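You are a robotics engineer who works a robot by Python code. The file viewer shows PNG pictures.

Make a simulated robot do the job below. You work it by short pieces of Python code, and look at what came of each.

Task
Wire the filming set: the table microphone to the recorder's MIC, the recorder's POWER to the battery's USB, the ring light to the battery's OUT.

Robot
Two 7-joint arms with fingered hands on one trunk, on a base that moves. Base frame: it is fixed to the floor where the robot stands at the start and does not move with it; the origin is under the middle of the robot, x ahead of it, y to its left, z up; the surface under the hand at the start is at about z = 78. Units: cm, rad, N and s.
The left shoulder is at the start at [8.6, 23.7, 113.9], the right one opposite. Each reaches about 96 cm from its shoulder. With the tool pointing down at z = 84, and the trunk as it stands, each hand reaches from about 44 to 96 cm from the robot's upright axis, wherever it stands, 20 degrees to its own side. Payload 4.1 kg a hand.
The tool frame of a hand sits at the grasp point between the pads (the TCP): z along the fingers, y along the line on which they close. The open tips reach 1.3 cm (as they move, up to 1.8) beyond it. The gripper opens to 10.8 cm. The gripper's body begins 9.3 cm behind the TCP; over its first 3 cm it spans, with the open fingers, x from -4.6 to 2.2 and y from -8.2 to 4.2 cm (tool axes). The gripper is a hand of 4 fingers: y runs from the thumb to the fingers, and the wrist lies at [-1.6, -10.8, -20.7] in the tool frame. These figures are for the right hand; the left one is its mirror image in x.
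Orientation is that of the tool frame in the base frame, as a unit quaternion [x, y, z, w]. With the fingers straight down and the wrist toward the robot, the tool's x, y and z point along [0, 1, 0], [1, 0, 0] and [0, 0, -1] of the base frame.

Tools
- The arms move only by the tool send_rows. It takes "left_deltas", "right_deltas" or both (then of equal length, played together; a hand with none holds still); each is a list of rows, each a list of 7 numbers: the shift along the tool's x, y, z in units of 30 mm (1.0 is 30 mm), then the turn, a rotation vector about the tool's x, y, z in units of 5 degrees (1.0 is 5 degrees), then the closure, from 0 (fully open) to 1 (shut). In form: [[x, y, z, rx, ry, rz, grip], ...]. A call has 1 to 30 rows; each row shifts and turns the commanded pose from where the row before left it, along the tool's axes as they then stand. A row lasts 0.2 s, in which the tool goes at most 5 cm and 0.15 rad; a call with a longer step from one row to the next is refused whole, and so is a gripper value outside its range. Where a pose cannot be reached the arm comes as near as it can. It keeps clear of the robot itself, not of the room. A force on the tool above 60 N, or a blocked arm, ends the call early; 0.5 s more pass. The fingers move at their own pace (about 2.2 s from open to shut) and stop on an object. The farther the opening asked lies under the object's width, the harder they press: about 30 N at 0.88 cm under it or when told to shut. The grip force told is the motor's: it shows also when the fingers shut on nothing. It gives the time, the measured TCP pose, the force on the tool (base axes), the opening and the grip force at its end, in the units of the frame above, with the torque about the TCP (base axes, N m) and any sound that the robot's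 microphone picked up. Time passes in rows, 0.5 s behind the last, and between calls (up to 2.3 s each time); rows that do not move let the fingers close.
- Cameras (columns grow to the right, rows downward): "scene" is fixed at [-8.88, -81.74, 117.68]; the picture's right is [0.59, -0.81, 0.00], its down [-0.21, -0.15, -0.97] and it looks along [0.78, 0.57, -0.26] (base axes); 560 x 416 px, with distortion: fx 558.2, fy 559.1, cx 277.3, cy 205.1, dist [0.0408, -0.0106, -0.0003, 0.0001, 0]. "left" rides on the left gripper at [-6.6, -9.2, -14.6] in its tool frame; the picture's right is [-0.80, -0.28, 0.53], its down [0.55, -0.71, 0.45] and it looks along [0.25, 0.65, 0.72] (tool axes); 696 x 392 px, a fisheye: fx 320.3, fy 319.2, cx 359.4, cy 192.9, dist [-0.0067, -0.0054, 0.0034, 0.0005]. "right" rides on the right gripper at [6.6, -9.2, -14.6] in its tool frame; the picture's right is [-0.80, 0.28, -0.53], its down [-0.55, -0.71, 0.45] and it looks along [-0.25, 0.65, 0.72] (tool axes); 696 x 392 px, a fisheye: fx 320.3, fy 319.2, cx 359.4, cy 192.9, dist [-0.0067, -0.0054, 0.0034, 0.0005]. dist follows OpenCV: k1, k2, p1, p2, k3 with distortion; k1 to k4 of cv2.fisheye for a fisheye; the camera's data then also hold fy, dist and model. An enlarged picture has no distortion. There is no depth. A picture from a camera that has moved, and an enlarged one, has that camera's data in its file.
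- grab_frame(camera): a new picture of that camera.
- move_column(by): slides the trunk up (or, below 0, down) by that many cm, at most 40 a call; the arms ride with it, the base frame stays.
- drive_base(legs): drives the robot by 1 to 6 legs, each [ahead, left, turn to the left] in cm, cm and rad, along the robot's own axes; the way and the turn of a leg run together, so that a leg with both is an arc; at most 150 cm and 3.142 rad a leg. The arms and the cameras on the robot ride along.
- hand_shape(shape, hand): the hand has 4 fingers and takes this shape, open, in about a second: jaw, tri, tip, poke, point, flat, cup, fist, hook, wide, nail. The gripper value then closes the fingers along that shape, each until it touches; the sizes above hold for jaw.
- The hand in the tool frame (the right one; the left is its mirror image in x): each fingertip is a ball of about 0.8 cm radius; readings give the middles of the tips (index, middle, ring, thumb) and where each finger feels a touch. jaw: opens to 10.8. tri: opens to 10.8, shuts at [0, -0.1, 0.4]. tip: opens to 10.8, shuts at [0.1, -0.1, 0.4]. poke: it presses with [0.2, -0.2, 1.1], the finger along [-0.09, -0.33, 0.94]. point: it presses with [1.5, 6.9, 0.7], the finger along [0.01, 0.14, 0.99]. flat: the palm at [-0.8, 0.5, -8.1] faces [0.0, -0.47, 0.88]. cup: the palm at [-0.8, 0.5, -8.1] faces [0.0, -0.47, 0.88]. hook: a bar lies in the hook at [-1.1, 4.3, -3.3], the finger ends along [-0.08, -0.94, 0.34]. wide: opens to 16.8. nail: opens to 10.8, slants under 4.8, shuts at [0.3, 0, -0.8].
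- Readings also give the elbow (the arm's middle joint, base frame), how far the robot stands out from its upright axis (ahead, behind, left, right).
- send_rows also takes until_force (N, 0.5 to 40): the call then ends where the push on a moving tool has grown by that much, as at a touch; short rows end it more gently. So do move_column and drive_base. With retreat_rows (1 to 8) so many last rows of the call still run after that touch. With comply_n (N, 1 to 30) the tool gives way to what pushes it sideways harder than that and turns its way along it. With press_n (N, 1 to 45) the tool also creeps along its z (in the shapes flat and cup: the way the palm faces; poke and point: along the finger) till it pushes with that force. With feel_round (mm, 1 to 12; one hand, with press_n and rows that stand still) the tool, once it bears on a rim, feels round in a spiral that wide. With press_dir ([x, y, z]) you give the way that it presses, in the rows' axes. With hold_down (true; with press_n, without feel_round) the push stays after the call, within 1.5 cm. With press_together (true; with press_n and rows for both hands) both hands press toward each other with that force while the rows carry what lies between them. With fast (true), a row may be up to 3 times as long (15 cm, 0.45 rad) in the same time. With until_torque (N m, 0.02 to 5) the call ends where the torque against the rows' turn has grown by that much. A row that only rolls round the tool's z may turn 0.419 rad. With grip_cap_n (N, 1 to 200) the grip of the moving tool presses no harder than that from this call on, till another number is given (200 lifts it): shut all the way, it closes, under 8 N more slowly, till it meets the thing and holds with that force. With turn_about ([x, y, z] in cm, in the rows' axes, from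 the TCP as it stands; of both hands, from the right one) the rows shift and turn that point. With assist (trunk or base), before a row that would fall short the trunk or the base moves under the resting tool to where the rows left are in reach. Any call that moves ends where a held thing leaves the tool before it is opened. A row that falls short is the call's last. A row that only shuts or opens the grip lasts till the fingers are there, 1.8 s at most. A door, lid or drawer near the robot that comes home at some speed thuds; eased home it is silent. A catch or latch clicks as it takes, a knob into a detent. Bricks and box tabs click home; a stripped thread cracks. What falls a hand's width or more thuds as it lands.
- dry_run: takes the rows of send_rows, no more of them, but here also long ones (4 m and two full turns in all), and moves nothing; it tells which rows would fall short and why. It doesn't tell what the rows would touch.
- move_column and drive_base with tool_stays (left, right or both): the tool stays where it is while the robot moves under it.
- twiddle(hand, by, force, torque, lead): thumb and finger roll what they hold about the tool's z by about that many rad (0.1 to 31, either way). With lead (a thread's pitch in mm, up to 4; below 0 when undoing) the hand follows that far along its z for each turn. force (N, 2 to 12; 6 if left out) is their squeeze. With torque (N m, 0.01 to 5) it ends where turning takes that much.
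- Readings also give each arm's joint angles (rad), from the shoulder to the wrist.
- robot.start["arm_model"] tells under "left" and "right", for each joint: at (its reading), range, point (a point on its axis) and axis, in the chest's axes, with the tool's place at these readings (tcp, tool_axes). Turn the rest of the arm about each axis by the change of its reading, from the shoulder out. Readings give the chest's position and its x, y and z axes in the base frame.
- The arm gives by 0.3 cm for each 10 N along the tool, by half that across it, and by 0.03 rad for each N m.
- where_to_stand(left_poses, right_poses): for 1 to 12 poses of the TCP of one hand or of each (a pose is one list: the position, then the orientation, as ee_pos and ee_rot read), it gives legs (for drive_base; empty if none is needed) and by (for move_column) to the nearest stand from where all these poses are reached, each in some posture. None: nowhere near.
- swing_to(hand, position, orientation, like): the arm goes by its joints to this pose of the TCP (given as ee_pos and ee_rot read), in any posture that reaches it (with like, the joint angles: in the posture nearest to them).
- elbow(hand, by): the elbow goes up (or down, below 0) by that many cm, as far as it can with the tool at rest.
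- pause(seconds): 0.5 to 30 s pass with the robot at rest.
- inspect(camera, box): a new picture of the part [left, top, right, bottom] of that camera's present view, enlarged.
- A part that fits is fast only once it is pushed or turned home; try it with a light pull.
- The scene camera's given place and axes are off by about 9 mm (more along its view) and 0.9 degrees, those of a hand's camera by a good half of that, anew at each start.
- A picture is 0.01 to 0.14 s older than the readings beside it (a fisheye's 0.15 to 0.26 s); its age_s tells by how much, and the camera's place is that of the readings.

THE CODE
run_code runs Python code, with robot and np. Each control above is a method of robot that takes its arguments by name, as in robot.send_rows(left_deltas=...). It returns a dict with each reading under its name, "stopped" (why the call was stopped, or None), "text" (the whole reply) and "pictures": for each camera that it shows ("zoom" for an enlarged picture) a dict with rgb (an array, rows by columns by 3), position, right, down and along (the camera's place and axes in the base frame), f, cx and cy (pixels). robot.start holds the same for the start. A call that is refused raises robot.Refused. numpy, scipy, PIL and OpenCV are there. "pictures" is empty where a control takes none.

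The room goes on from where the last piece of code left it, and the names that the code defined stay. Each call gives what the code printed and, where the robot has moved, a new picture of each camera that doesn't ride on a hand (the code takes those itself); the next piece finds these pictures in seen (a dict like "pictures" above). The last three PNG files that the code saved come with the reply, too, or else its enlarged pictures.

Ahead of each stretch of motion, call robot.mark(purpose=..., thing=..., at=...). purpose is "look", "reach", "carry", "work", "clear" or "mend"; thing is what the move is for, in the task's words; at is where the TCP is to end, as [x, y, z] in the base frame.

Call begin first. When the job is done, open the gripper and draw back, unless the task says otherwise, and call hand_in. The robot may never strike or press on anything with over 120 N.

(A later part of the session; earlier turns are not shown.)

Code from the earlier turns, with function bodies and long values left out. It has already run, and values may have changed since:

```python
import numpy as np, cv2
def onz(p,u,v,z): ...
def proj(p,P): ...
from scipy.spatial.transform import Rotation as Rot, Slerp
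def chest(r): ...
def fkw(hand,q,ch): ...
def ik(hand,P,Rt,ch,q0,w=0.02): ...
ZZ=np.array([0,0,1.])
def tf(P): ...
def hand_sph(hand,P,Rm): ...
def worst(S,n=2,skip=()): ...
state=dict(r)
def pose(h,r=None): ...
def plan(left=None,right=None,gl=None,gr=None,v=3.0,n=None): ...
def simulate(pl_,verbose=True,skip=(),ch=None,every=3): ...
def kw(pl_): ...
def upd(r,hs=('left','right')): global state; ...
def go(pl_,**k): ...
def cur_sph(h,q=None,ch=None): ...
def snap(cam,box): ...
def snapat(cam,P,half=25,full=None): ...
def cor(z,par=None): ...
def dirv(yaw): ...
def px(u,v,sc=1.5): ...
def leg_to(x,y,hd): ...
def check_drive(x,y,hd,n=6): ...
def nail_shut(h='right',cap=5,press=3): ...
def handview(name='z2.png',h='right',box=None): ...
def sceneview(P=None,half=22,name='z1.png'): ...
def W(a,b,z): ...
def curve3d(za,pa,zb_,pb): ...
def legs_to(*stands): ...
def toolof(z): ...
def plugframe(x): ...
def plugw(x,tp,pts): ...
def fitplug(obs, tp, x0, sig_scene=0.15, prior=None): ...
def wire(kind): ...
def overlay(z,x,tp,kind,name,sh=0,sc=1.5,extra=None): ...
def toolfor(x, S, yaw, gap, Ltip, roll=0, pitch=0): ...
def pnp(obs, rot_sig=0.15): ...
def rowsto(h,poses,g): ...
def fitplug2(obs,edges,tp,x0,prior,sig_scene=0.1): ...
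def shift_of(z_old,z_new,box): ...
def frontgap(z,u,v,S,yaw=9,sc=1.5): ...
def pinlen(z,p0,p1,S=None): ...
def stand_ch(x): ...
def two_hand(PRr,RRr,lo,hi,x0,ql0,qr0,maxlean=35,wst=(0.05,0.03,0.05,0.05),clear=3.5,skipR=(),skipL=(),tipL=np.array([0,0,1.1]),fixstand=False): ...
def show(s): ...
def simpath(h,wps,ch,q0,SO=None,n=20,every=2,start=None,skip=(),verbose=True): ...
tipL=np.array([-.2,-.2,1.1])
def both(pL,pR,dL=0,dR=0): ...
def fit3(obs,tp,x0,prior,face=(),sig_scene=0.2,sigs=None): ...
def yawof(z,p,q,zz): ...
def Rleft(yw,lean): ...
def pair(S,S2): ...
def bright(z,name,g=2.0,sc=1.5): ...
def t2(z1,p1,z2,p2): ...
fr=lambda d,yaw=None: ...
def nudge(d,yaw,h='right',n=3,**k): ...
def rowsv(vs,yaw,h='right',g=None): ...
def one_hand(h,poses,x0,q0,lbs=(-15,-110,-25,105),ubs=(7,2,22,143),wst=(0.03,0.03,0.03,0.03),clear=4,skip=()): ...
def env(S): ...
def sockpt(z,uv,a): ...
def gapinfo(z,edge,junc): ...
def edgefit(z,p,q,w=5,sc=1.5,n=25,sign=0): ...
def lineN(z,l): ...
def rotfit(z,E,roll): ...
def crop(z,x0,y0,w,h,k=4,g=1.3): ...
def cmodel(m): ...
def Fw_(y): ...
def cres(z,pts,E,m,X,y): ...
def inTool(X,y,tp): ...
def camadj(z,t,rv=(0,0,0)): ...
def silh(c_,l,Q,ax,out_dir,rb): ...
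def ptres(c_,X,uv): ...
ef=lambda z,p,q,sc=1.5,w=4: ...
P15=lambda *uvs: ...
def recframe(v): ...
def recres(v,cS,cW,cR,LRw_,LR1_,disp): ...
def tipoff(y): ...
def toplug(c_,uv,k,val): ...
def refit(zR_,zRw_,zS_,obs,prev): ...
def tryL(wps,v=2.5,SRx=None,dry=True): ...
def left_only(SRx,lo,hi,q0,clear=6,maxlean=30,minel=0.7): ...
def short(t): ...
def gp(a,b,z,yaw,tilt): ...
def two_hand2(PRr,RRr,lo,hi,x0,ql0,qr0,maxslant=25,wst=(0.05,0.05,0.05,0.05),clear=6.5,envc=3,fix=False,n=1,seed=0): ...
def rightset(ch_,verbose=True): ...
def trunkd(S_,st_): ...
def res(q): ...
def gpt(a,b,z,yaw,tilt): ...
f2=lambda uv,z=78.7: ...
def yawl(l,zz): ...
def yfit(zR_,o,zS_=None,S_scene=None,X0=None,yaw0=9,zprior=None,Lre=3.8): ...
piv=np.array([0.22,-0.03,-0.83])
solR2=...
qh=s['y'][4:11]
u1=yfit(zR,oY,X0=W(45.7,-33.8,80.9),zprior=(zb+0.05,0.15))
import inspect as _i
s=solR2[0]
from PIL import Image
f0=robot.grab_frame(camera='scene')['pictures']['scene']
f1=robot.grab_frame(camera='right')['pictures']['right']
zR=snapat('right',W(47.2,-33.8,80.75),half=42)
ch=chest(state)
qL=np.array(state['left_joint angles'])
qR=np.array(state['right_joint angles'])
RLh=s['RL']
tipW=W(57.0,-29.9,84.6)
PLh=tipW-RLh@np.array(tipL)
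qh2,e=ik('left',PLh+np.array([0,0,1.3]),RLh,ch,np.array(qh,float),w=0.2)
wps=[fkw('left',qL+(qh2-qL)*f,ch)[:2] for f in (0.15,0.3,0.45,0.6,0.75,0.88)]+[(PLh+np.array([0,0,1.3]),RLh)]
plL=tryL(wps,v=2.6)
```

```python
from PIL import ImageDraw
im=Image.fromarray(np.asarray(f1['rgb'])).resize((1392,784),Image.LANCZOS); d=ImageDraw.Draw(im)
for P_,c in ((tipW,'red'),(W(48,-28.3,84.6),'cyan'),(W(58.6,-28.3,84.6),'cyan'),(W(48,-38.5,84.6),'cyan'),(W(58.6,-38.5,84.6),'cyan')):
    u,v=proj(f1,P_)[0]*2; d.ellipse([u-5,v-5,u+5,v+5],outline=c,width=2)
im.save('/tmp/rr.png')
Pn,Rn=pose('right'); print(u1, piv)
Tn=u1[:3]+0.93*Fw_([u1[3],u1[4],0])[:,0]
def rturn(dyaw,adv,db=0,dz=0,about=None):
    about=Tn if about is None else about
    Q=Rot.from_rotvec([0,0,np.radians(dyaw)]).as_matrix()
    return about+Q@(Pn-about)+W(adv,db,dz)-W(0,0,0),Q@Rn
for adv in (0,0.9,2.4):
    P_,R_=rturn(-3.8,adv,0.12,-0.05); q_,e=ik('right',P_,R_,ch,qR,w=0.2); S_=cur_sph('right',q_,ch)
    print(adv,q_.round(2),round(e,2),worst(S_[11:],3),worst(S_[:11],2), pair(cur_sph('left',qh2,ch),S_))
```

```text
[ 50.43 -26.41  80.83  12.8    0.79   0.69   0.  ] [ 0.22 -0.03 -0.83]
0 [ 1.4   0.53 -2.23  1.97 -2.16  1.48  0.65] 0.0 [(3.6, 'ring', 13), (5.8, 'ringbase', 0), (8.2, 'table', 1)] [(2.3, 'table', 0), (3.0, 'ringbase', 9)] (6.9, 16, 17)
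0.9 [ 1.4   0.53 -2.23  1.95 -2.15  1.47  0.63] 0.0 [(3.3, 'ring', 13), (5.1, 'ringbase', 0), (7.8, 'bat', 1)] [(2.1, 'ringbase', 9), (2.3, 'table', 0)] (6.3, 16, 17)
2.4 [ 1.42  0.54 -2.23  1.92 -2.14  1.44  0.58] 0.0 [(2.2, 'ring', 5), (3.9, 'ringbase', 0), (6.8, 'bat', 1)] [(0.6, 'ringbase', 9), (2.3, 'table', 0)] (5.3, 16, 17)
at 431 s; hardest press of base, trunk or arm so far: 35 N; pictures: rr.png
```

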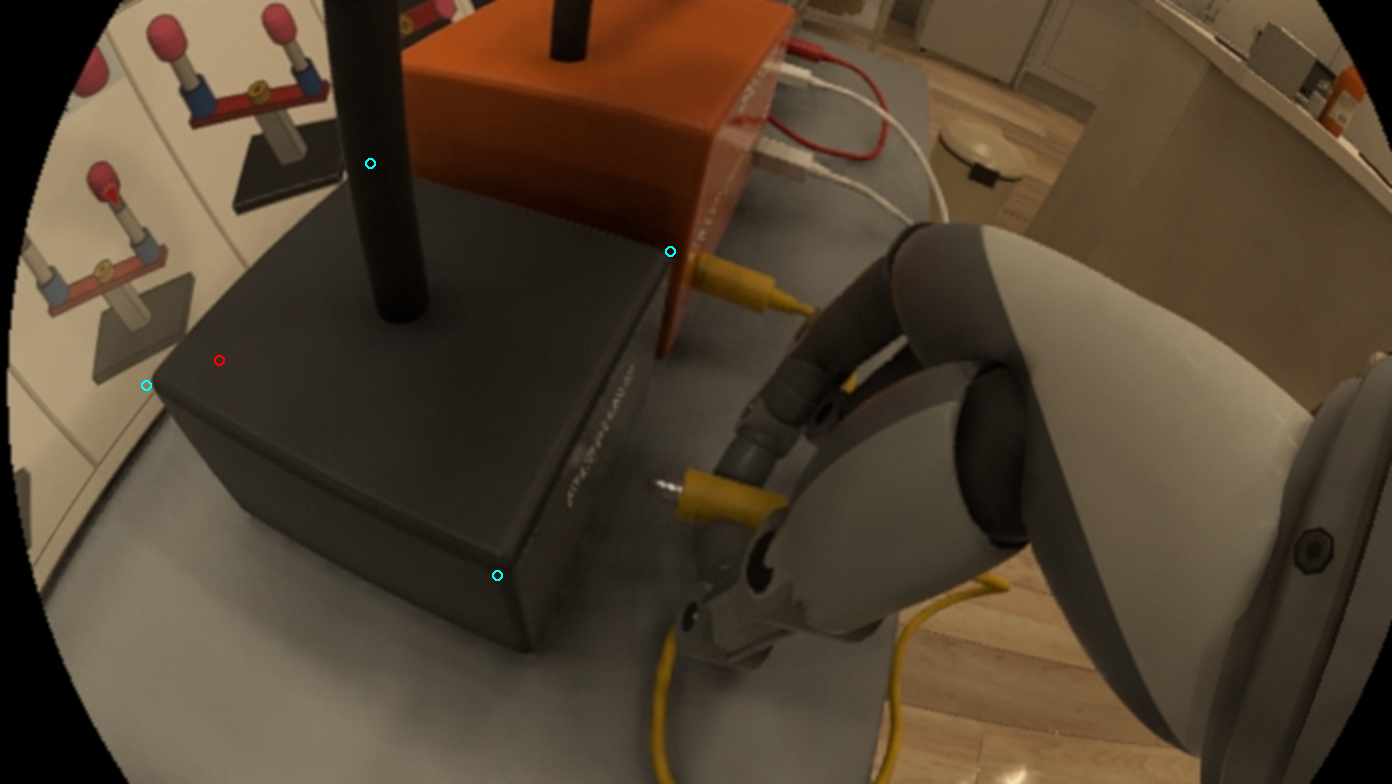

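```python
tipW=W(56.8,-30.0,84.6); PLh=tipW-RLh@np.array(tipL)
qh2,e=ik('left',PLh+np.array([0,0,1.3]),RLh,ch,np.array(qh,float),w=0.2)
wpsL=[fkw('left',qL+(qh2-qL)*f,ch)[:2] for f in (0.15,0.3,0.45,0.6,0.75,0.88)]
pL=plan(left=wpsL,v=2.7)
pR=plan(right=[rturn(-3.8,0.85,0.12,-0.05)],n=7)
pb=both(pL,pR,dR=len(pL['left']['rows'])-7)
print(len(pb['left']['rows']),short(robot.dry_run(**kw(pb))['text']))
robot.mark(purpose='reach',thing="ring light's base (left finger steadies it); yellow plug to the ring light's POWER",at=[float(x) for x in wpsL[-1][0]])
r=go(pb)
f1=robot.grab_frame(camera='right')['pictures']['right']; f2=robot.grab_frame(camera='left')['pictures']['left']
Image.fromarray(np.asarray(f1['rgb'])).resize((1392,784),Image.LANCZOS).save('/tmp/rr.png')
Image.fromarray(np.asarray(f2['rgb'])).resize((1392,784),Image.LANCZOS).save('/tmp/ll.png')
zS=snap('scene',[130,90,330,290]); Image.fromarray(np.asarray(zS['rgb'])).save('/tmp/zs.png')
```

```text
22 OK
t 436.5 stopped None base [3.87, -6.69, 0.154] chest z 128.38 out [69.6, 28.9, 32.0, 39.3]
left pos [64.86, -18.02, 91.12] rot [0.968, 0.113, -0.133, 0.182] F [0.4, -0.1, 1.0] T [0.02, 0.01, -0.04] w 0.05 gf 0.1 
   tips [-0.28, 0.13, 0.32] [-0.63, -0.3, -4.45] elb [43.89, 23.79, 113.75] q [1.126, 0.265, -1.182, 1.279, 1.892, -0.724, -0.585]
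right pos [49.72, -26.25, 79.91] rot [0.981, 0.038, 0.19, -0.007] F [0.0, -0.8, -0.1] T [0.03, 0.0, 0.04] w 0.9 gf 9.4 
   tips [0.37, 1.25, -0.72] [0.16, -1.21, -0.92] elb [54.63, -31.04, 123.97] q [1.403, 0.529, -2.234, 1.962, -2.155, 1.478, 0.642]
  >> right_touch: [[0.33, 0.64, -0.76], -, -, [0.16, -0.59, -1.02]]
  >> left joints allow a turn about the tool's z of: [0.698, -0.175]
  >> right joints allow a turn about the tool's z of: [6.283, -1.222]
  >> hardest press of base, trunk or arm so far: 35 N
  >> stops so far: 3
  err left [-0.08  0.37 -0.02] [0.05 0.05 0.16]
  err right [-0.11 -0.03 -0.02] [-0.11 -0.21  0.16]
at 437 s; hardest press of base, trunk or arm so far: 35 N; pictures: scene, rr.png, ll.png, zs.png
```

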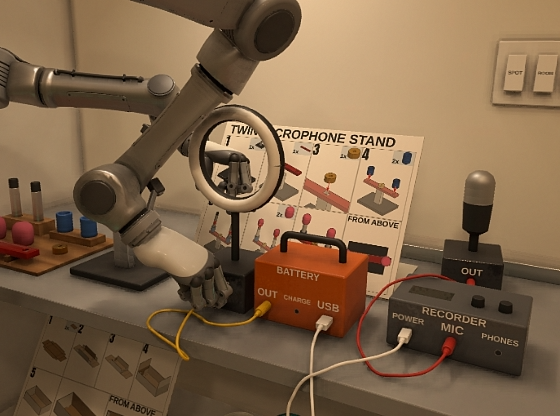

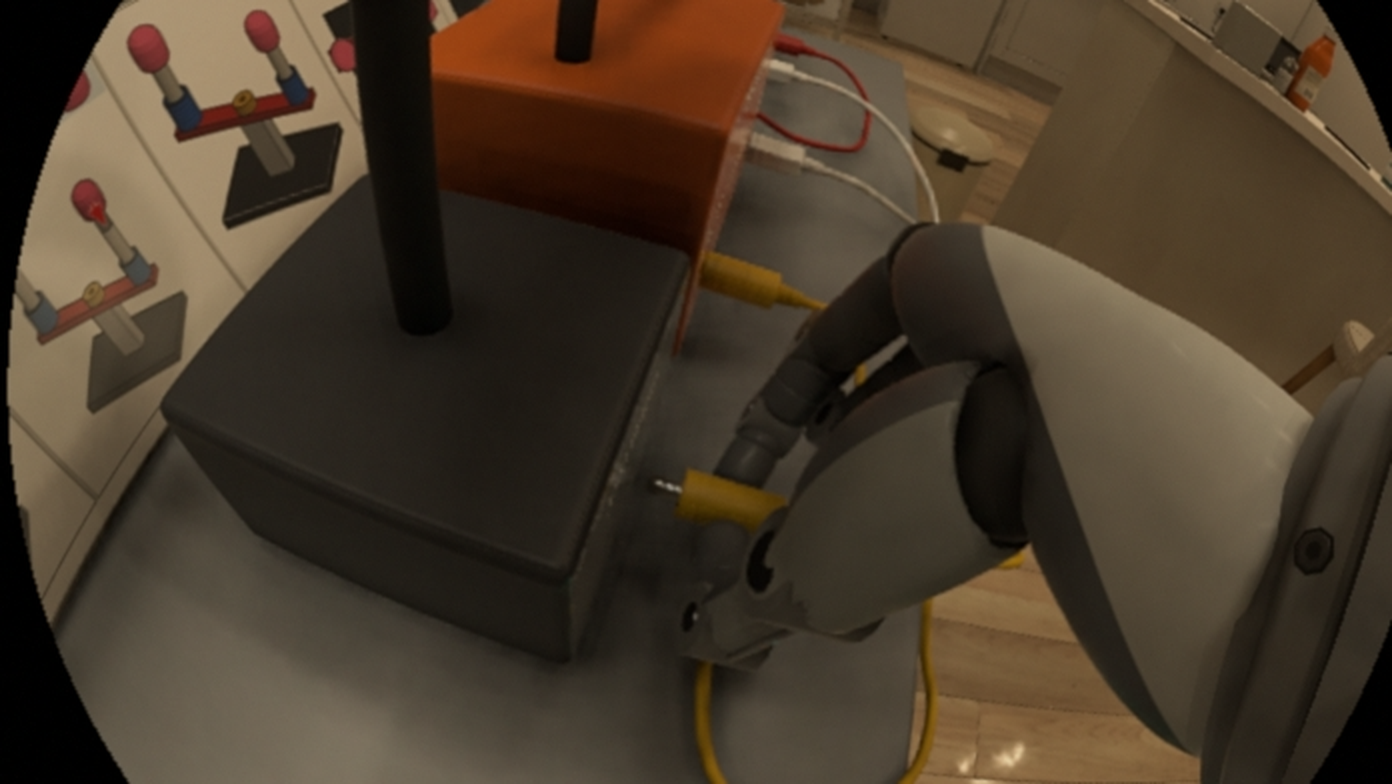

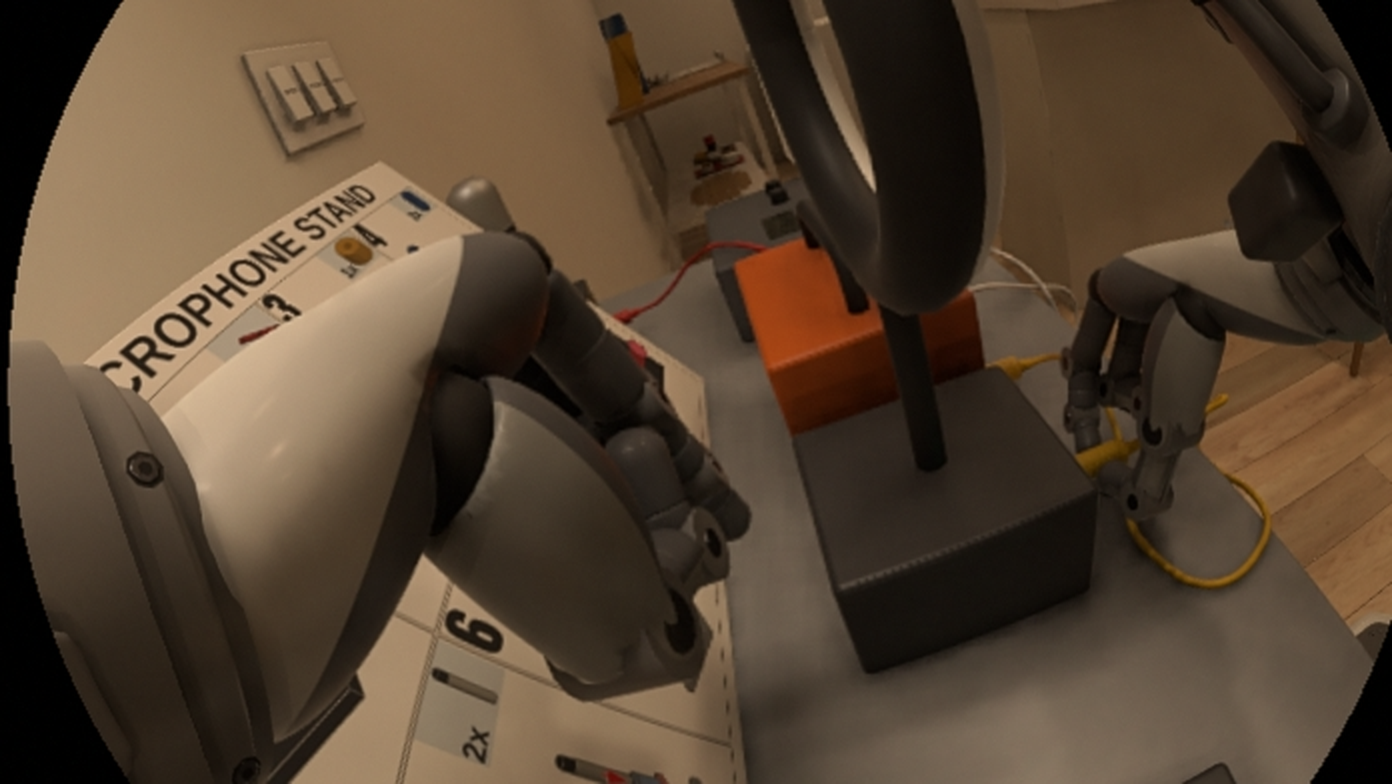

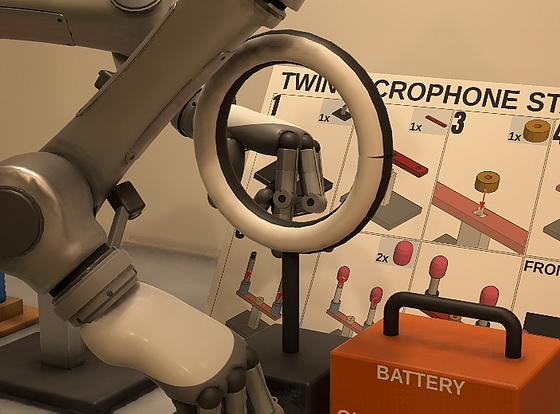

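```python
im=Image.fromarray(np.asarray(f2['rgb'])).resize((1392,784),Image.LANCZOS); d=ImageDraw.Draw(im)
for P_,c in ((tipW,'red'),(W(48,-28.3,84.6),'cyan'),(W(58.6,-28.3,84.6),'cyan'),(W(48,-38.5,84.6),'cyan'),(W(58.6,-38.5,84.6),'cyan')):
    u,v=proj(f2,P_)[0]*2; d.ellipse([u-5,v-5,u+5,v+5],outline=c,width=2)
for t in np.linspace(0,2*np.pi,48):
    for a_,c in ((54,'lime'),):
        u,v=proj(f2,W(a_,-33.3+8*np.cos(t),101.8+8*np.sin(t)))[0]*2; d.ellipse([u-3,v-3,u+3,v+3],outline=c,width=2)
im.save('/tmp/ll.png')
print({k:env[k] for k in env if 'ring' in k} if isinstance(env,dict) else [e for e in env if 'ring' in str(e[0])])
for nm,pt in (('cam',[-6.6,-9.2,-14.6]),('wrist',[1.6,-10.8,-20.7]),('knuckle',[-1,3,-8])):
    print(nm,tf(pose('left')[0]+pose('left')[1]@pt).round(1),tf(PLh+RLh@pt).round(1))
print(tf(np.array(f1['position'])).round(1))
Sx=hand_sph('left',PLh,RLh); print(np.c_[np.array([tf(p) for p in Sx[:,:3]]),Sx[:,3]].round(1))
```

```text
Traceback (most recent call last):
  File "code272", line 8, in <module>
    print({k:env[k] for k in env if 'ring' in k} if isinstance(env,dict) else [e for e in env if 'ring' in str(e[0])])
                                                                                          ^^^
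TypeError: 'function' object is not iterable
at 437 s; hardest press of base, trunk or arm so far: 35 N; pictures: ll.png
```

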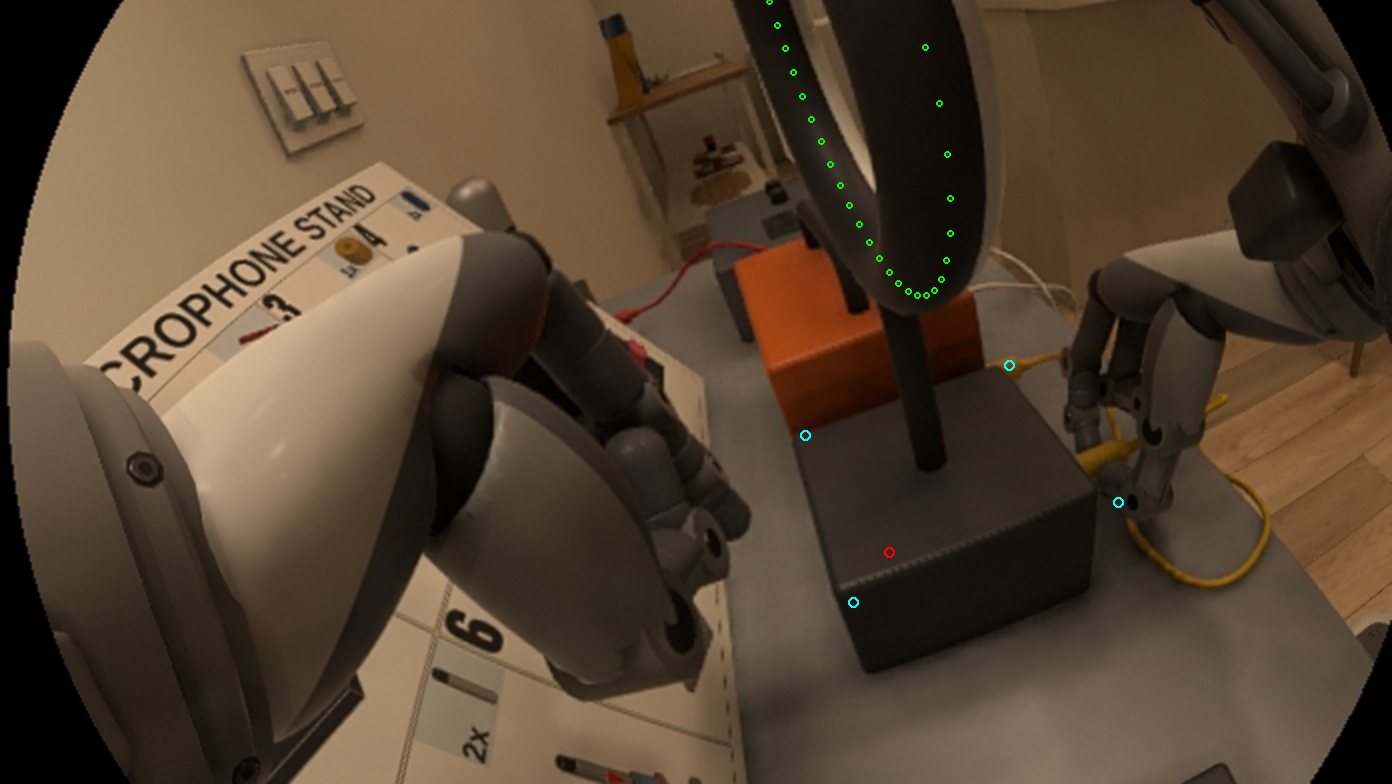

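```python
tipW=W(56.9,-30.4,84.6); PLh=tipW-RLh@np.array(tipL)
for nm,pt in (('cam',[-6.6,-9.2,-14.6]),('wrist',[1.6,-10.8,-20.7]),('knuckle',[-1,3,-8]),('knuckle2',[-2.5,4.4,-6]),('thumb',[-2.5,-5.9,-6])):
    print(nm,tf(pose('left')[0]+pose('left')[1]@pt).round(1),tf(PLh+RLh@pt).round(1))
print('right cam',tf(np.array(f1['position'])).round(1))
Sx=hand_sph('left',PLh,RLh); print(np.c_[np.array([tf(p) for p in Sx[:,:3]]),Sx[:,3]].round(1))
ch=chest(state); qR=np.array(state['right_joint angles']); SR=cur_sph('right',qR,ch)
plL=tryL([(PLh+np.array([0,0,1.6]),RLh),(PLh+np.array([0,0,-0.7]),RLh)],v=0.7)
simulate(plL,every=3)
```

```text
cam [ 57.8 -14.4 103.2] [ 54.8 -15.4  96.4]
wrist [ 67.1 -10.7 105.8] [ 64.2 -11.7  98.3]
knuckle [ 62.8 -28.   99.6] [ 59.3 -29.4  93.9]
knuckle2 [ 61.  -30.1  98.7] [ 57.4 -31.5  93.3]
thumb [ 59.8 -20.4  95.4] [ 56.3 -22.2  89.1]
right cam [ 46.4 -24.5  95.8]
[[ 57.9 -32.   88.1   1.1]
 [ 58.5 -32.   90.3   1.2]
 [ 59.5 -29.2  94.3   1.4]
 [ 59.5 -28.8  88.4   1.1]
 [ 59.7 -31.7  89.3   1.1]
 [ 61.3 -29.3  93.7   1.4]
 [ 61.3 -28.   88.    1.1]
 [ 61.4 -31.5  88.9   1.1]
 [ 63.4 -29.1  92.9   1.4]
 [ 57.9 -26.9  86.    1.3]
 [ 58.8 -24.4  88.1   1.7]
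 [ 59.9 -20.9  91.9   2.3]
 [ 61.9 -24.6  94.1   3.5]
 [ 62.5 -20.4  94.8   3.7]
 [ 63.3 -16.6  96.    4.5]
 [ 64.2 -11.7  98.3   6.5]
 [ 54.8 -15.4  96.4   2.8]
 [ 54.8 -13.5  97.3   2.8]]
[10.1, 9.4, 8.4, 7.4, 6.5, 6.1, 6.1, 6.3] (6.3, 16, 17) [ 0.98  0.15 -1.11  1.14  1.95 -0.75 -0.84] (2.7, 'post', 6) 0.0 every row is in reach
left fingertips at the last pose, as now bent (base frame): [[61.3, -21.1, 84.7], [63.6, -18.0, 88.7], [65.3
0  l [ 65. -18.  91.] e0.0 elb[ 44.  23. 114.] [(5.2, 'ring', 0), (5.7, 'card', 15)] LR 10.0
3  l [ 64. -19.  91.] e0.0 elb[ 44.  23. 113.] [(4.1, 'ring', 0), (5.2, 'ringpole', 0)] LR 8.8
6  l [ 63. -20.  90.] e0.0 elb[ 43.  23. 111.] [(2.9, 'ring', 1), (3.6, 'ringpole', 0)] LR 7.3
9  l [ 62. -21.  88.] e0.0 elb[ 42.  22. 110.] [(2.1, 'ring', 1), (2.5, 'ringbase', 9)] LR 6.2
12  l [ 61. -21.  86.] e0.0 elb[ 41.  21. 109.] [(0.7, 'ringbase', 9), (2.3, 'ringpole', 0)] LR 6.0
15  l [ 61. -21.  85.] e0.0 elb[ 41.  21. 108.] [(0.2, 'ringbase', 9), (2.3, 'ringpole', 0)] LR 6.1
q end {'left': array([ 0.98,  0.15, -1.11,  1.14,  1.95, -0.75, -0.84])}
at 437 s; hardest press of base, trunk or arm so far: 35 N; pictures: scene
```

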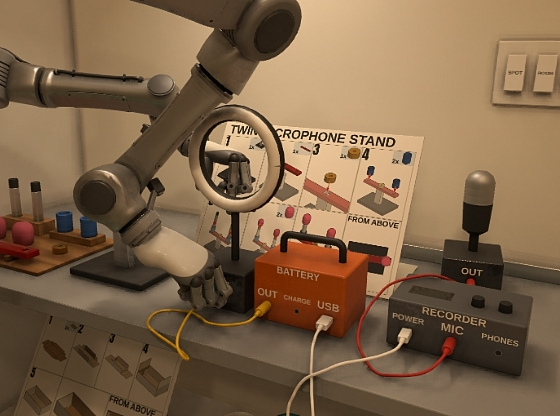

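```python
refY2=snap('scene',[185,100,295,215])
robot.mark(purpose='reach',thing="ring light's base (left finger steadies it)",at=[float(x) for x in PLh])
r=go(plL,until_force=3)
print(r['text'][:200]); Pl,Rl=pose('left'); print('tip',tf(Pl+Rl@np.array(tipL)).round(2), r.get('left_touch'))
f1=robot.grab_frame(camera='right')['pictures']['right']; f2=robot.grab_frame(camera='left')['pictures']['left']
Image.fromarray(np.asarray(f1['rgb'])).resize((1392,784),Image.LANCZOS).save('/tmp/rr.png')
Image.fromarray(np.asarray(f2['rgb'])).resize((1392,784),Image.LANCZOS).save('/tmp/ll.png')
```

```text
t 440.5 stopped stopped in row 14 (left hand): the force on the tool changed by as much as was asked; the commanded pose now lies on the row's line, as far along as the tool got base [3.87, -6.69, 0.154] chest z 128.47 out [66.7, 28.9, 31.2, 39.3]
left pos [61.55, -20.8, 85.9] rot [0.959, 0.09, -0.145, 0.228] F [-0.1, 0.1, 1.5] T [0.0, 0.01, 0.0] w 0.05 gf 0.1 
   tips [-0.18, 0.0, 0.32] [-0.63, -0.3, -4.45] elb [41.32, 21.14, 108.89] q [0.991, 0.175, -1.127, 1.196, 1.93, -0.731, -0.787]
  >> left_touch: [[0.31, 0.14, 1.11], -, -, -]
  >> right_touch: [[0.31, 0.69, -0.75], -, -, [0.17, -0.62, -1.0]]
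  >> left joints allow a turn about the tool's z of: [0.524, -0.175]
  >> hardest press of base, trunk or arm so far: 35 N
  >> stops so far: 3
  >> stopped in row 14 (left hand): the force on the tool changed by as much as was asked; the commanded pose now lies on the row's line, as far along as the tool got
  err left [ 0.1  -0.03  1.04] [ 0.07 -0.2  -0.15]
time: 440.5
left_ee_pos: [61.55, -20.8, 85.9]
left_ee_rot: [0.959, 0.09, -0.145, 0.228]
left_contact_force: [-0.1, 0.1, 1.5]
left_torque: [0.0, 0.01, 0.0]
left_width: 0.05
left_finger_force: 0.1
left_
tip [ 56.99 -30.45  84.94] [[0.31, 0.14, 1.11], None, None, None]
at 441 s; hardest press of base, trunk or arm so far: 35 N; pictures: scene, rr.png, ll.png
```

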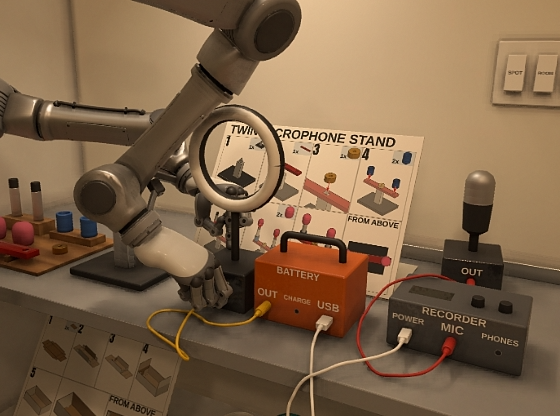

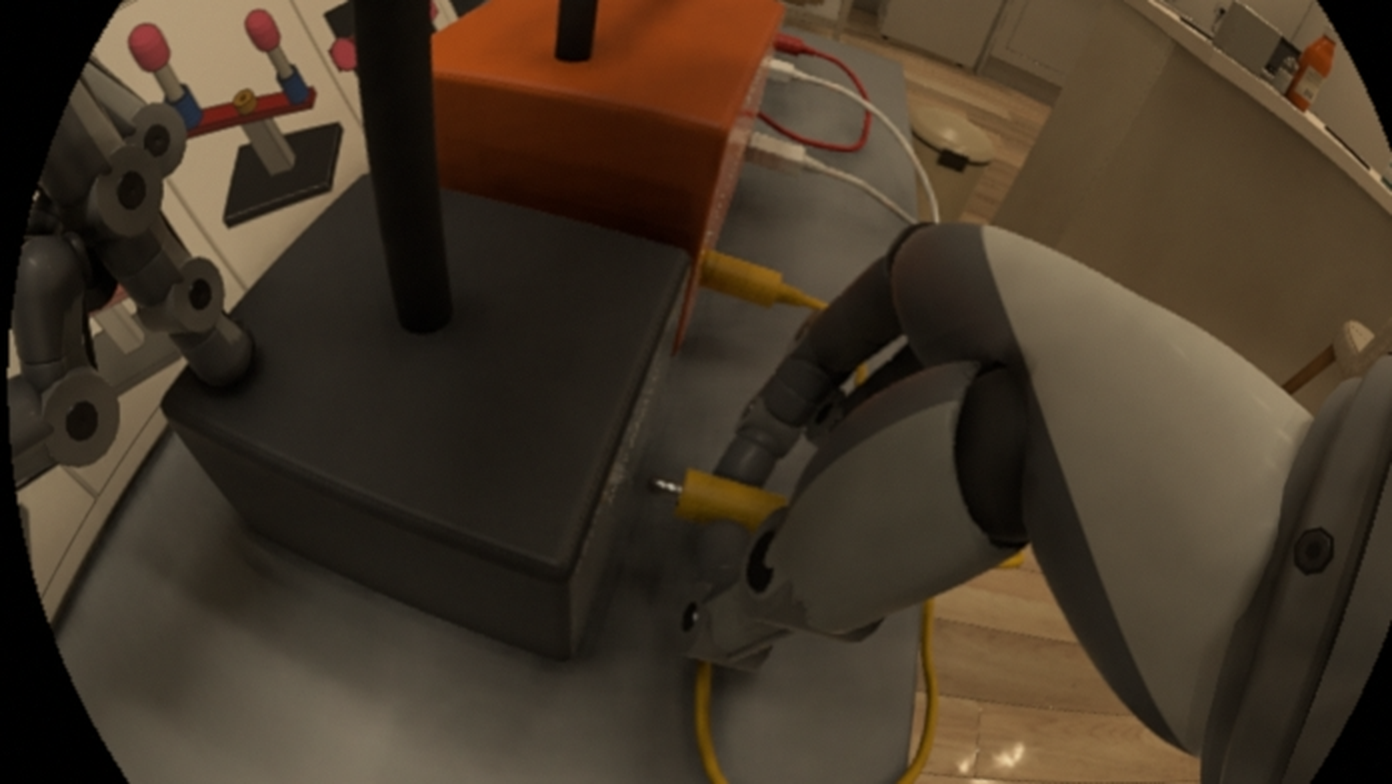

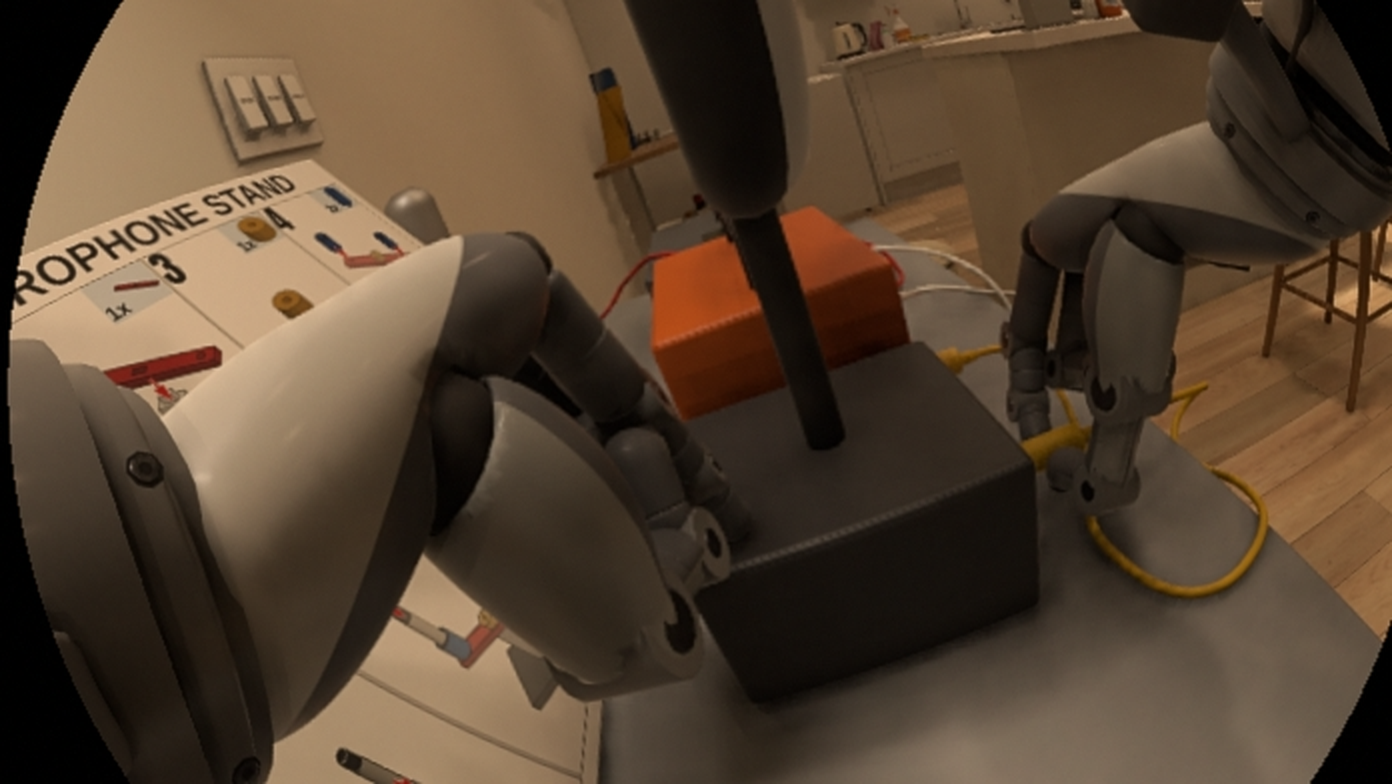

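```python
Pl,Rl=pose('left')
robot.mark(purpose='work',thing="ring light's base (hold it down)",at=[float(x) for x in Pl])
r=upd(robot.send_rows(left_deltas=[[0]*7]*5,press_n=12,press_dir=[float(x) for x in Rl.T@-ZZ],hold_down=True))
zR=snapat('right',W(47.2,-33.8,80.75),half=30)
Image.fromarray(np.asarray(zR['rgb'])).save('/tmp/zr.png')
a=np.asarray(zR['rgb']).astype(float); Image.fromarray(np.clip(255*(a/255*1.8)**0.9,0,255).astype('uint8')).save('/tmp/zrb.png')
```

```text
t 442.0 stopped None base [3.86, -6.69, 0.154] chest z 128.39 out [66.7, 28.9, 31.2, 39.2]
left pos [61.54, -20.8, 85.8] rot [0.959, 0.088, -0.145, 0.229] F [-1.0, 3.1, 9.9] T [-0.07, 0.02, -0.04] w 0.05 gf 0.1 
   tips [-0.24, 0.18, 0.33] [-0.63, -0.3, -4.45] elb [41.49, 21.32, 108.66] q [0.986, 0.169, -1.119, 1.183, 1.932, -0.738, -0.801]
right pos [49.7, -26.07, 80.02] rot [0.981, 0.038, 0.191, -0.007] F [-0.2, 0.2, -0.1] T [0.0, 0.02, 0.04] w 0.85 gf 9.1 
   tips [0.37, 1.25, -0.72] [0.16, -1.21, -0.92] elb [54.8, -30.99, 124.12] q [1.401, 0.529, -2.234, 1.958, -2.155, 1.477, 0.639]
  >> left_mean force: [-0.4, 1.68, 10.26]
  >> left_touch: [[0.29, 0.45, 1.07], -, -, -]
  >> right_mean force: [-0.12, 0.0, -0.19]
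  >> right_touch: [[0.3, 0.72, -0.79], -, -, [0.18, -0.65, -1.04]]
  >> left joints allow a turn about the tool's z of: [0.524, -0.175]
  >> hardest press of base, trunk or arm so far: 35 N
  >> stops so far: 3
at 442 s; hardest press of base, trunk or arm so far: 35 N; pictures: scene, zr.png, zrb.png
```

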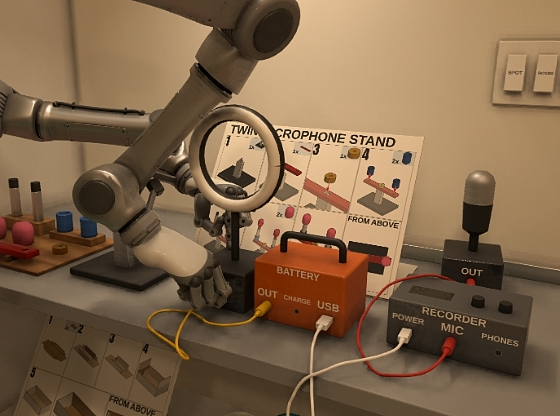

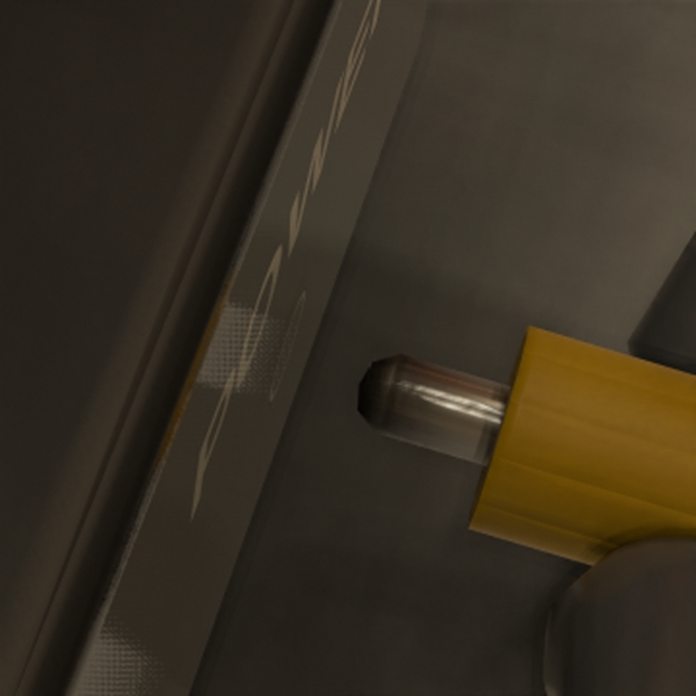

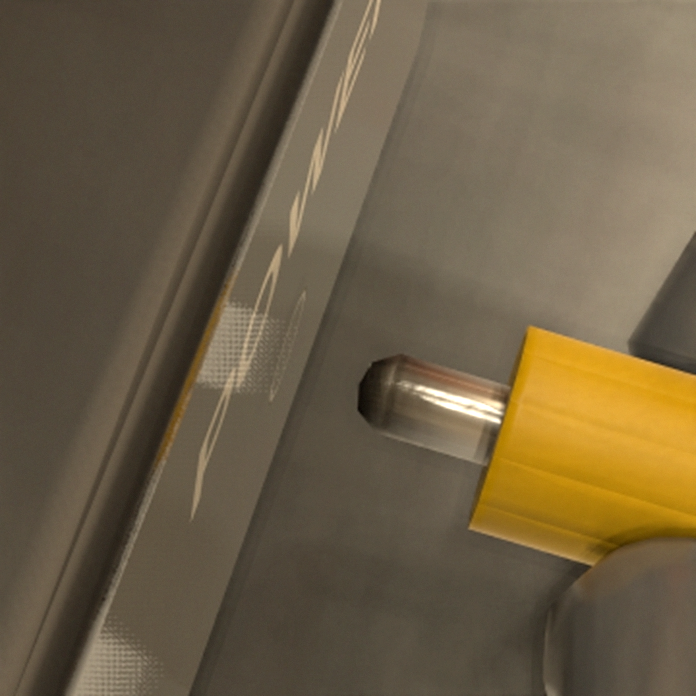

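```python
m=lambda p:(p[0]*1.5+0.25,p[1]*1.5+0.25)
o=dict(edges=dict(far=(m((540,329)),m((690,374))),near=(m((480,531)),m((585,564)))),corners=[m((528,325)),m((469,528))],tip=m((358,391)),sock=m((287.5,346)),r=0.695)
Pn,Rn=pose('right')
X0=u1[:3]+W(0.85,0.12,-0.05)-W(0,0,0)
u2=yfit(zR,o,X0=X0,zprior=(80.87,0.15))
cR=cor(zR); print('socket',tf(onz(cR,*px(*o['sock']),80.75)).round(2),'cam',tf(np.array(cR['position'])).round(2))
print('pinch',tf(Pn+Rn@piv).round(2))
bright(zR,'/tmp/zb.png',g=2.2,sc=1.5)
```

```text
front [ 46.31 -33.8   80.91] yaw,pitch [10.8  3.2] [ 6.6 10.7] r 0.694 res [ 0.4 -0.2 -0.5  0.2 -0.5 -0.1  1.2 -1.1  0.2 -0.1  0. ]
tip - socket [-0.57  0.26  0.21] sd z 0.13
socket [ 47.82 -34.03  80.75] cam [ 46.49 -24.91  95.95]
pinch [ 44.91 -33.48  80.87]
at 442 s; hardest press of base, trunk or arm so far: 35 N; pictures: zb.png
```

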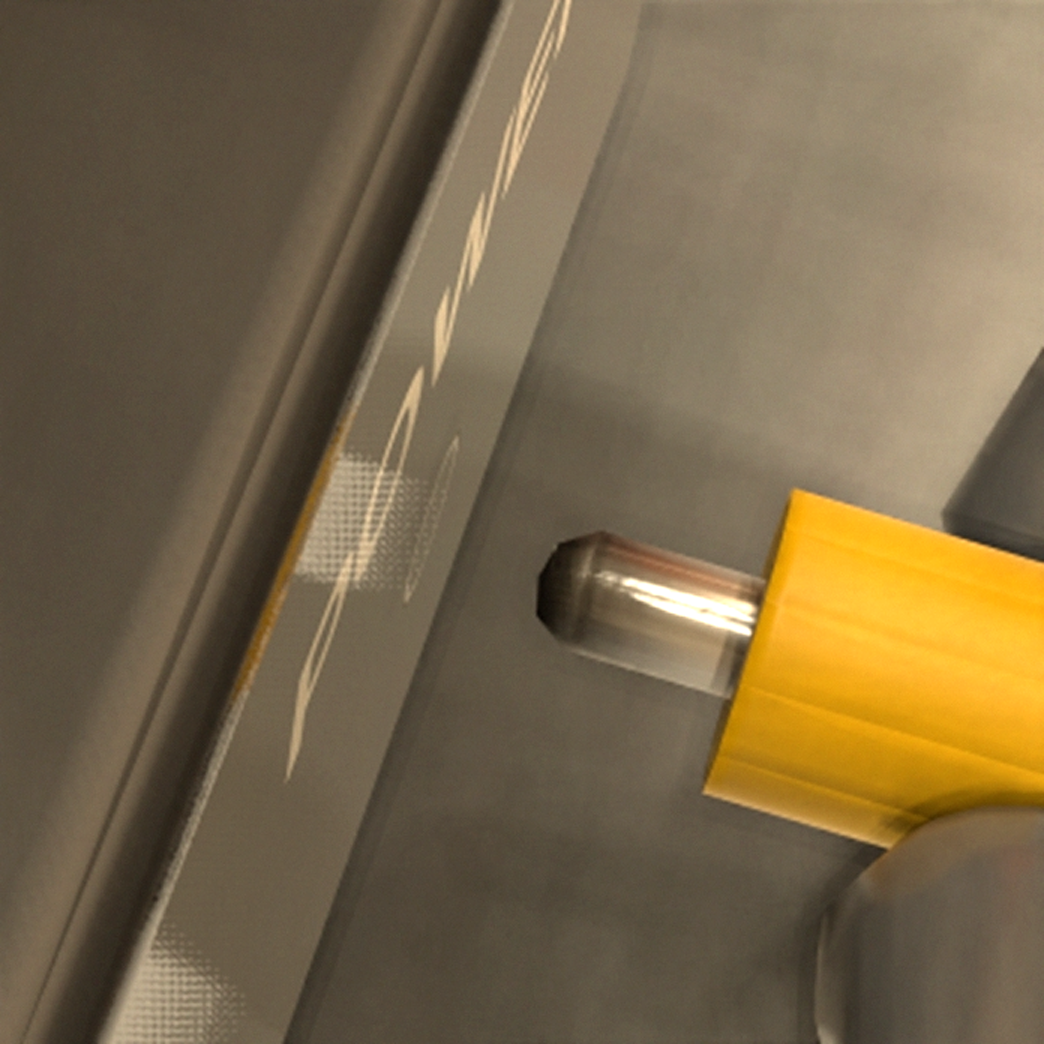

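```python
P0_=pose('right')[0].copy()
robot.mark(purpose='work',thing="yellow plug into the ring light's POWER",at=[float(x) for x in P0_+1.5*dirv(9)])
r=upd(robot.send_rows(right_deltas=rowsv([(0.1,-0.095,-0.05)]*2+[(0.1,0,0)]*9,9),until_force=4))
print('moved',tf(pose('right')[0]-P0_).round(2))
zR=snapat('right',W(47.4,-33.8,80.75),half=30); bright(zR,'/tmp/zb.png',g=2.2,sc=1.5)
```

```text
t 445.0 stopped stopped in row 11 (right hand): the force on the tool changed by as much as was asked; the commanded pose now lies on the row's line, as far along as the tool got base [3.87, -6.69, 0.154] chest z 128.54 out [66.7, 28.9, 31.1, 39.5]
left pos [61.59, -20.88, 85.9] rot [0.958, 0.089, -0.145, 0.23] F [0.3, 0.1, 11.8] T [-0.11, -0.03, 0.02] w 0.05 gf 0.1 
   tips [-0.25, 0.14, 0.3] [-0.63, -0.3, -4.45] elb [41.44, 20.8, 108.5] q [0.986, 0.166, -1.117, 1.18, 1.934, -0.74, -0.803]
right pos [50.7, -26.17, 79.92] rot [0.981, 0.038, 0.191, -0.007] F [-1.8, 1.0, 0.0] T [0.0, 0.01, 0.03] w 0.89 gf 9.1 
   tips [0.37, 1.25, -0.72] [0.16, -1.21, -0.92] elb [54.52, -31.47, 124.73] q [1.407, 0.538, -2.234, 1.939, -2.154, 1.463, 0.614]
  >> left_touch: [[0.3, 0.34, 1.03], -, -, -]
  >> right_touch: [[0.3, 0.77, -0.82], -, -, [0.23, -0.73, -1.0]]
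  >> right joints allow a turn about the tool's z of: [6.283, -1.222]
  >> hardest press of base, trunk or arm so far: 35 N
  >> stops so far: 3
  >> stopped in row 11 (right hand): the force on the tool changed by as much as was asked; the commanded pose now lies on the row's line, as far along as the tool got
moved [ 0.97 -0.26 -0.1 ]
at 445 s; hardest press of base, trunk or arm so far: 35 N; pictures: scene, zb.png
```

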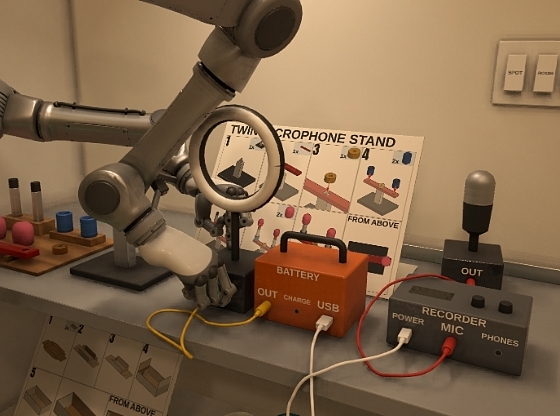

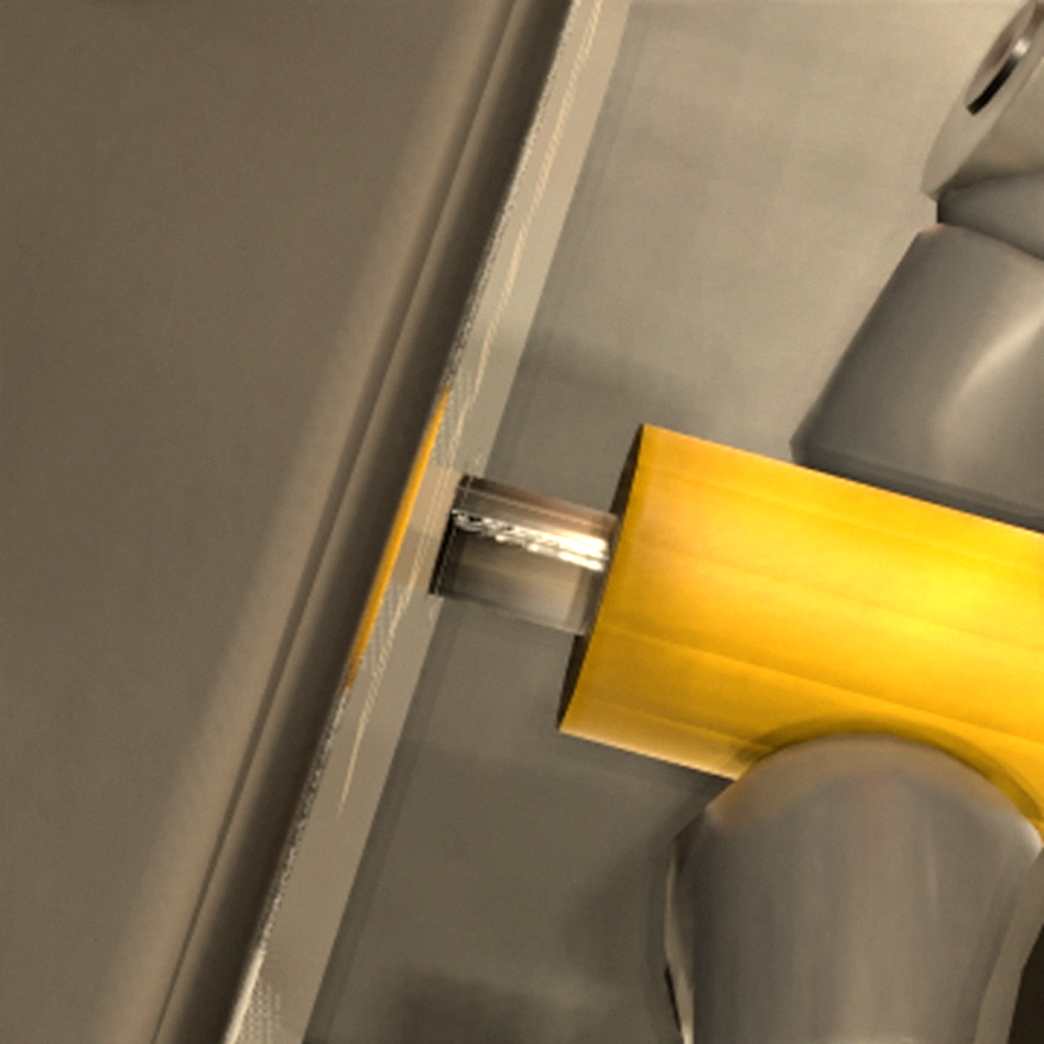

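```python
o=dict(edges=dict(far=((660,428),(1030,529)),near=((575,737),(728,777))),corners=[(643,425),(560,732)],mid=(611,581),r=0.695)
u3=yfit(zR,o,X0=u2[:3]+0.9*dirv(9),zprior=(80.75,0.1))
Pn,Rn=pose('right'); print('pinch',tf(Pn+Rn@piv).round(2))
cR=cor(zR)
print('face top edge',[tf(onz(cR,*px(*p),84.6)).round(2) for p in ((570,5),(228,1040))],'bottom',[tf(onz(cR,*px(*p),78.05)).round(2) for p in ((630,5),(303,1040))])
print('pin at face',tf(onz(cR,*px(448,535),80.75)).round(2))
```

```text
front [ 47.23 -34.02  80.76] yaw,pitch [11.2  2.1] [1.1 1.6] r 0.697 res [ 0.3 -0.  -0.1 -0.   0.2 -0.6  0.   0.1  0.2  0. ]
pinch [ 45.88 -33.74  80.77]
face top edge [array([ 47.97, -34.02,  84.6 ]), array([ 47.97, -29.88,  84.6 ])] bottom [array([ 47.96, -39.33,  78.05]), array([ 47.96, -32.75,  78.05])]
pin at face [ 47.94 -34.01  80.75]
at 445 s; hardest press of base, trunk or arm so far: 35 N; pictures: none, as the robot has not moved
```

```python
P0_=pose('right')[0].copy()
r=upd(robot.send_rows(right_deltas=rowsv([(0.05,0.015,0.015)]*4+[(0,0,0)]*3+[(0.09,0,0)]*11,9),until_force=14,grip_cap_n=30))
print('moved',tf(pose('right')[0]-P0_).round(2)); print([l for l in r['text'].split('\n') if 'heard' in l or 'sound' in l])
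zR=snapat('right',W(47.4,-33.8,80.75),half=30); bright(zR,'/tmp/zb.png',g=2.2,sc=1.5)
f2=robot.grab_frame(camera='left')['pictures']['left']; Image.fromarray(np.asarray(f2['rgb'])).resize((1392,784),Image.LANCZOS).save('/tmp/ll.png')
```

```text
t 449.1 stopped None base [3.87, -6.69, 0.154] chest z 128.52 out [66.7, 28.9, 31.1, 39.6]
left pos [61.63, -20.87, 85.93] rot [0.958, 0.09, -0.142, 0.231] F [2.4, -0.4, 11.8] T [-0.05, -0.06, 0.01] w 0.05 gf 0.0 
   tips [-0.32, 0.07, 0.42] [-0.63, -0.3, -4.45] elb [41.44, 20.8, 108.5] q [0.986, 0.166, -1.115, 1.178, 1.932, -0.74, -0.805]
right pos [51.33, -25.87, 79.78] rot [0.981, 0.038, 0.19, -0.007] F [-10.5, -1.0, -2.3] T [0.01, -0.1, -0.04] w 1.02 gf 29.7 
   tips [0.29, 1.03, -0.81] [0.17, -1.02, -0.96] elb [54.76, -31.32, 124.44] q [1.412, 0.539, -2.229, 1.916, -2.143, 1.45, 0.586]
  >> left_touch: [[0.33, 0.35, 1.11], -, -, -]
  >> right_touch: [[0.32, 0.7, -0.97], -, -, [0.17, -0.55, -1.13]]
  >> right joints allow a turn about the tool's z of: [6.283, -1.222]
  >> heard: snap
  >> hardest press of base, trunk or arm so far: 35 N
  >> stops so far: 3
moved [ 0.67  0.2  -0.14]
['heard: snap']
at 449 s; hardest press of base, trunk or arm so far: 35 N; pictures: scene, zb.png, ll.png
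```

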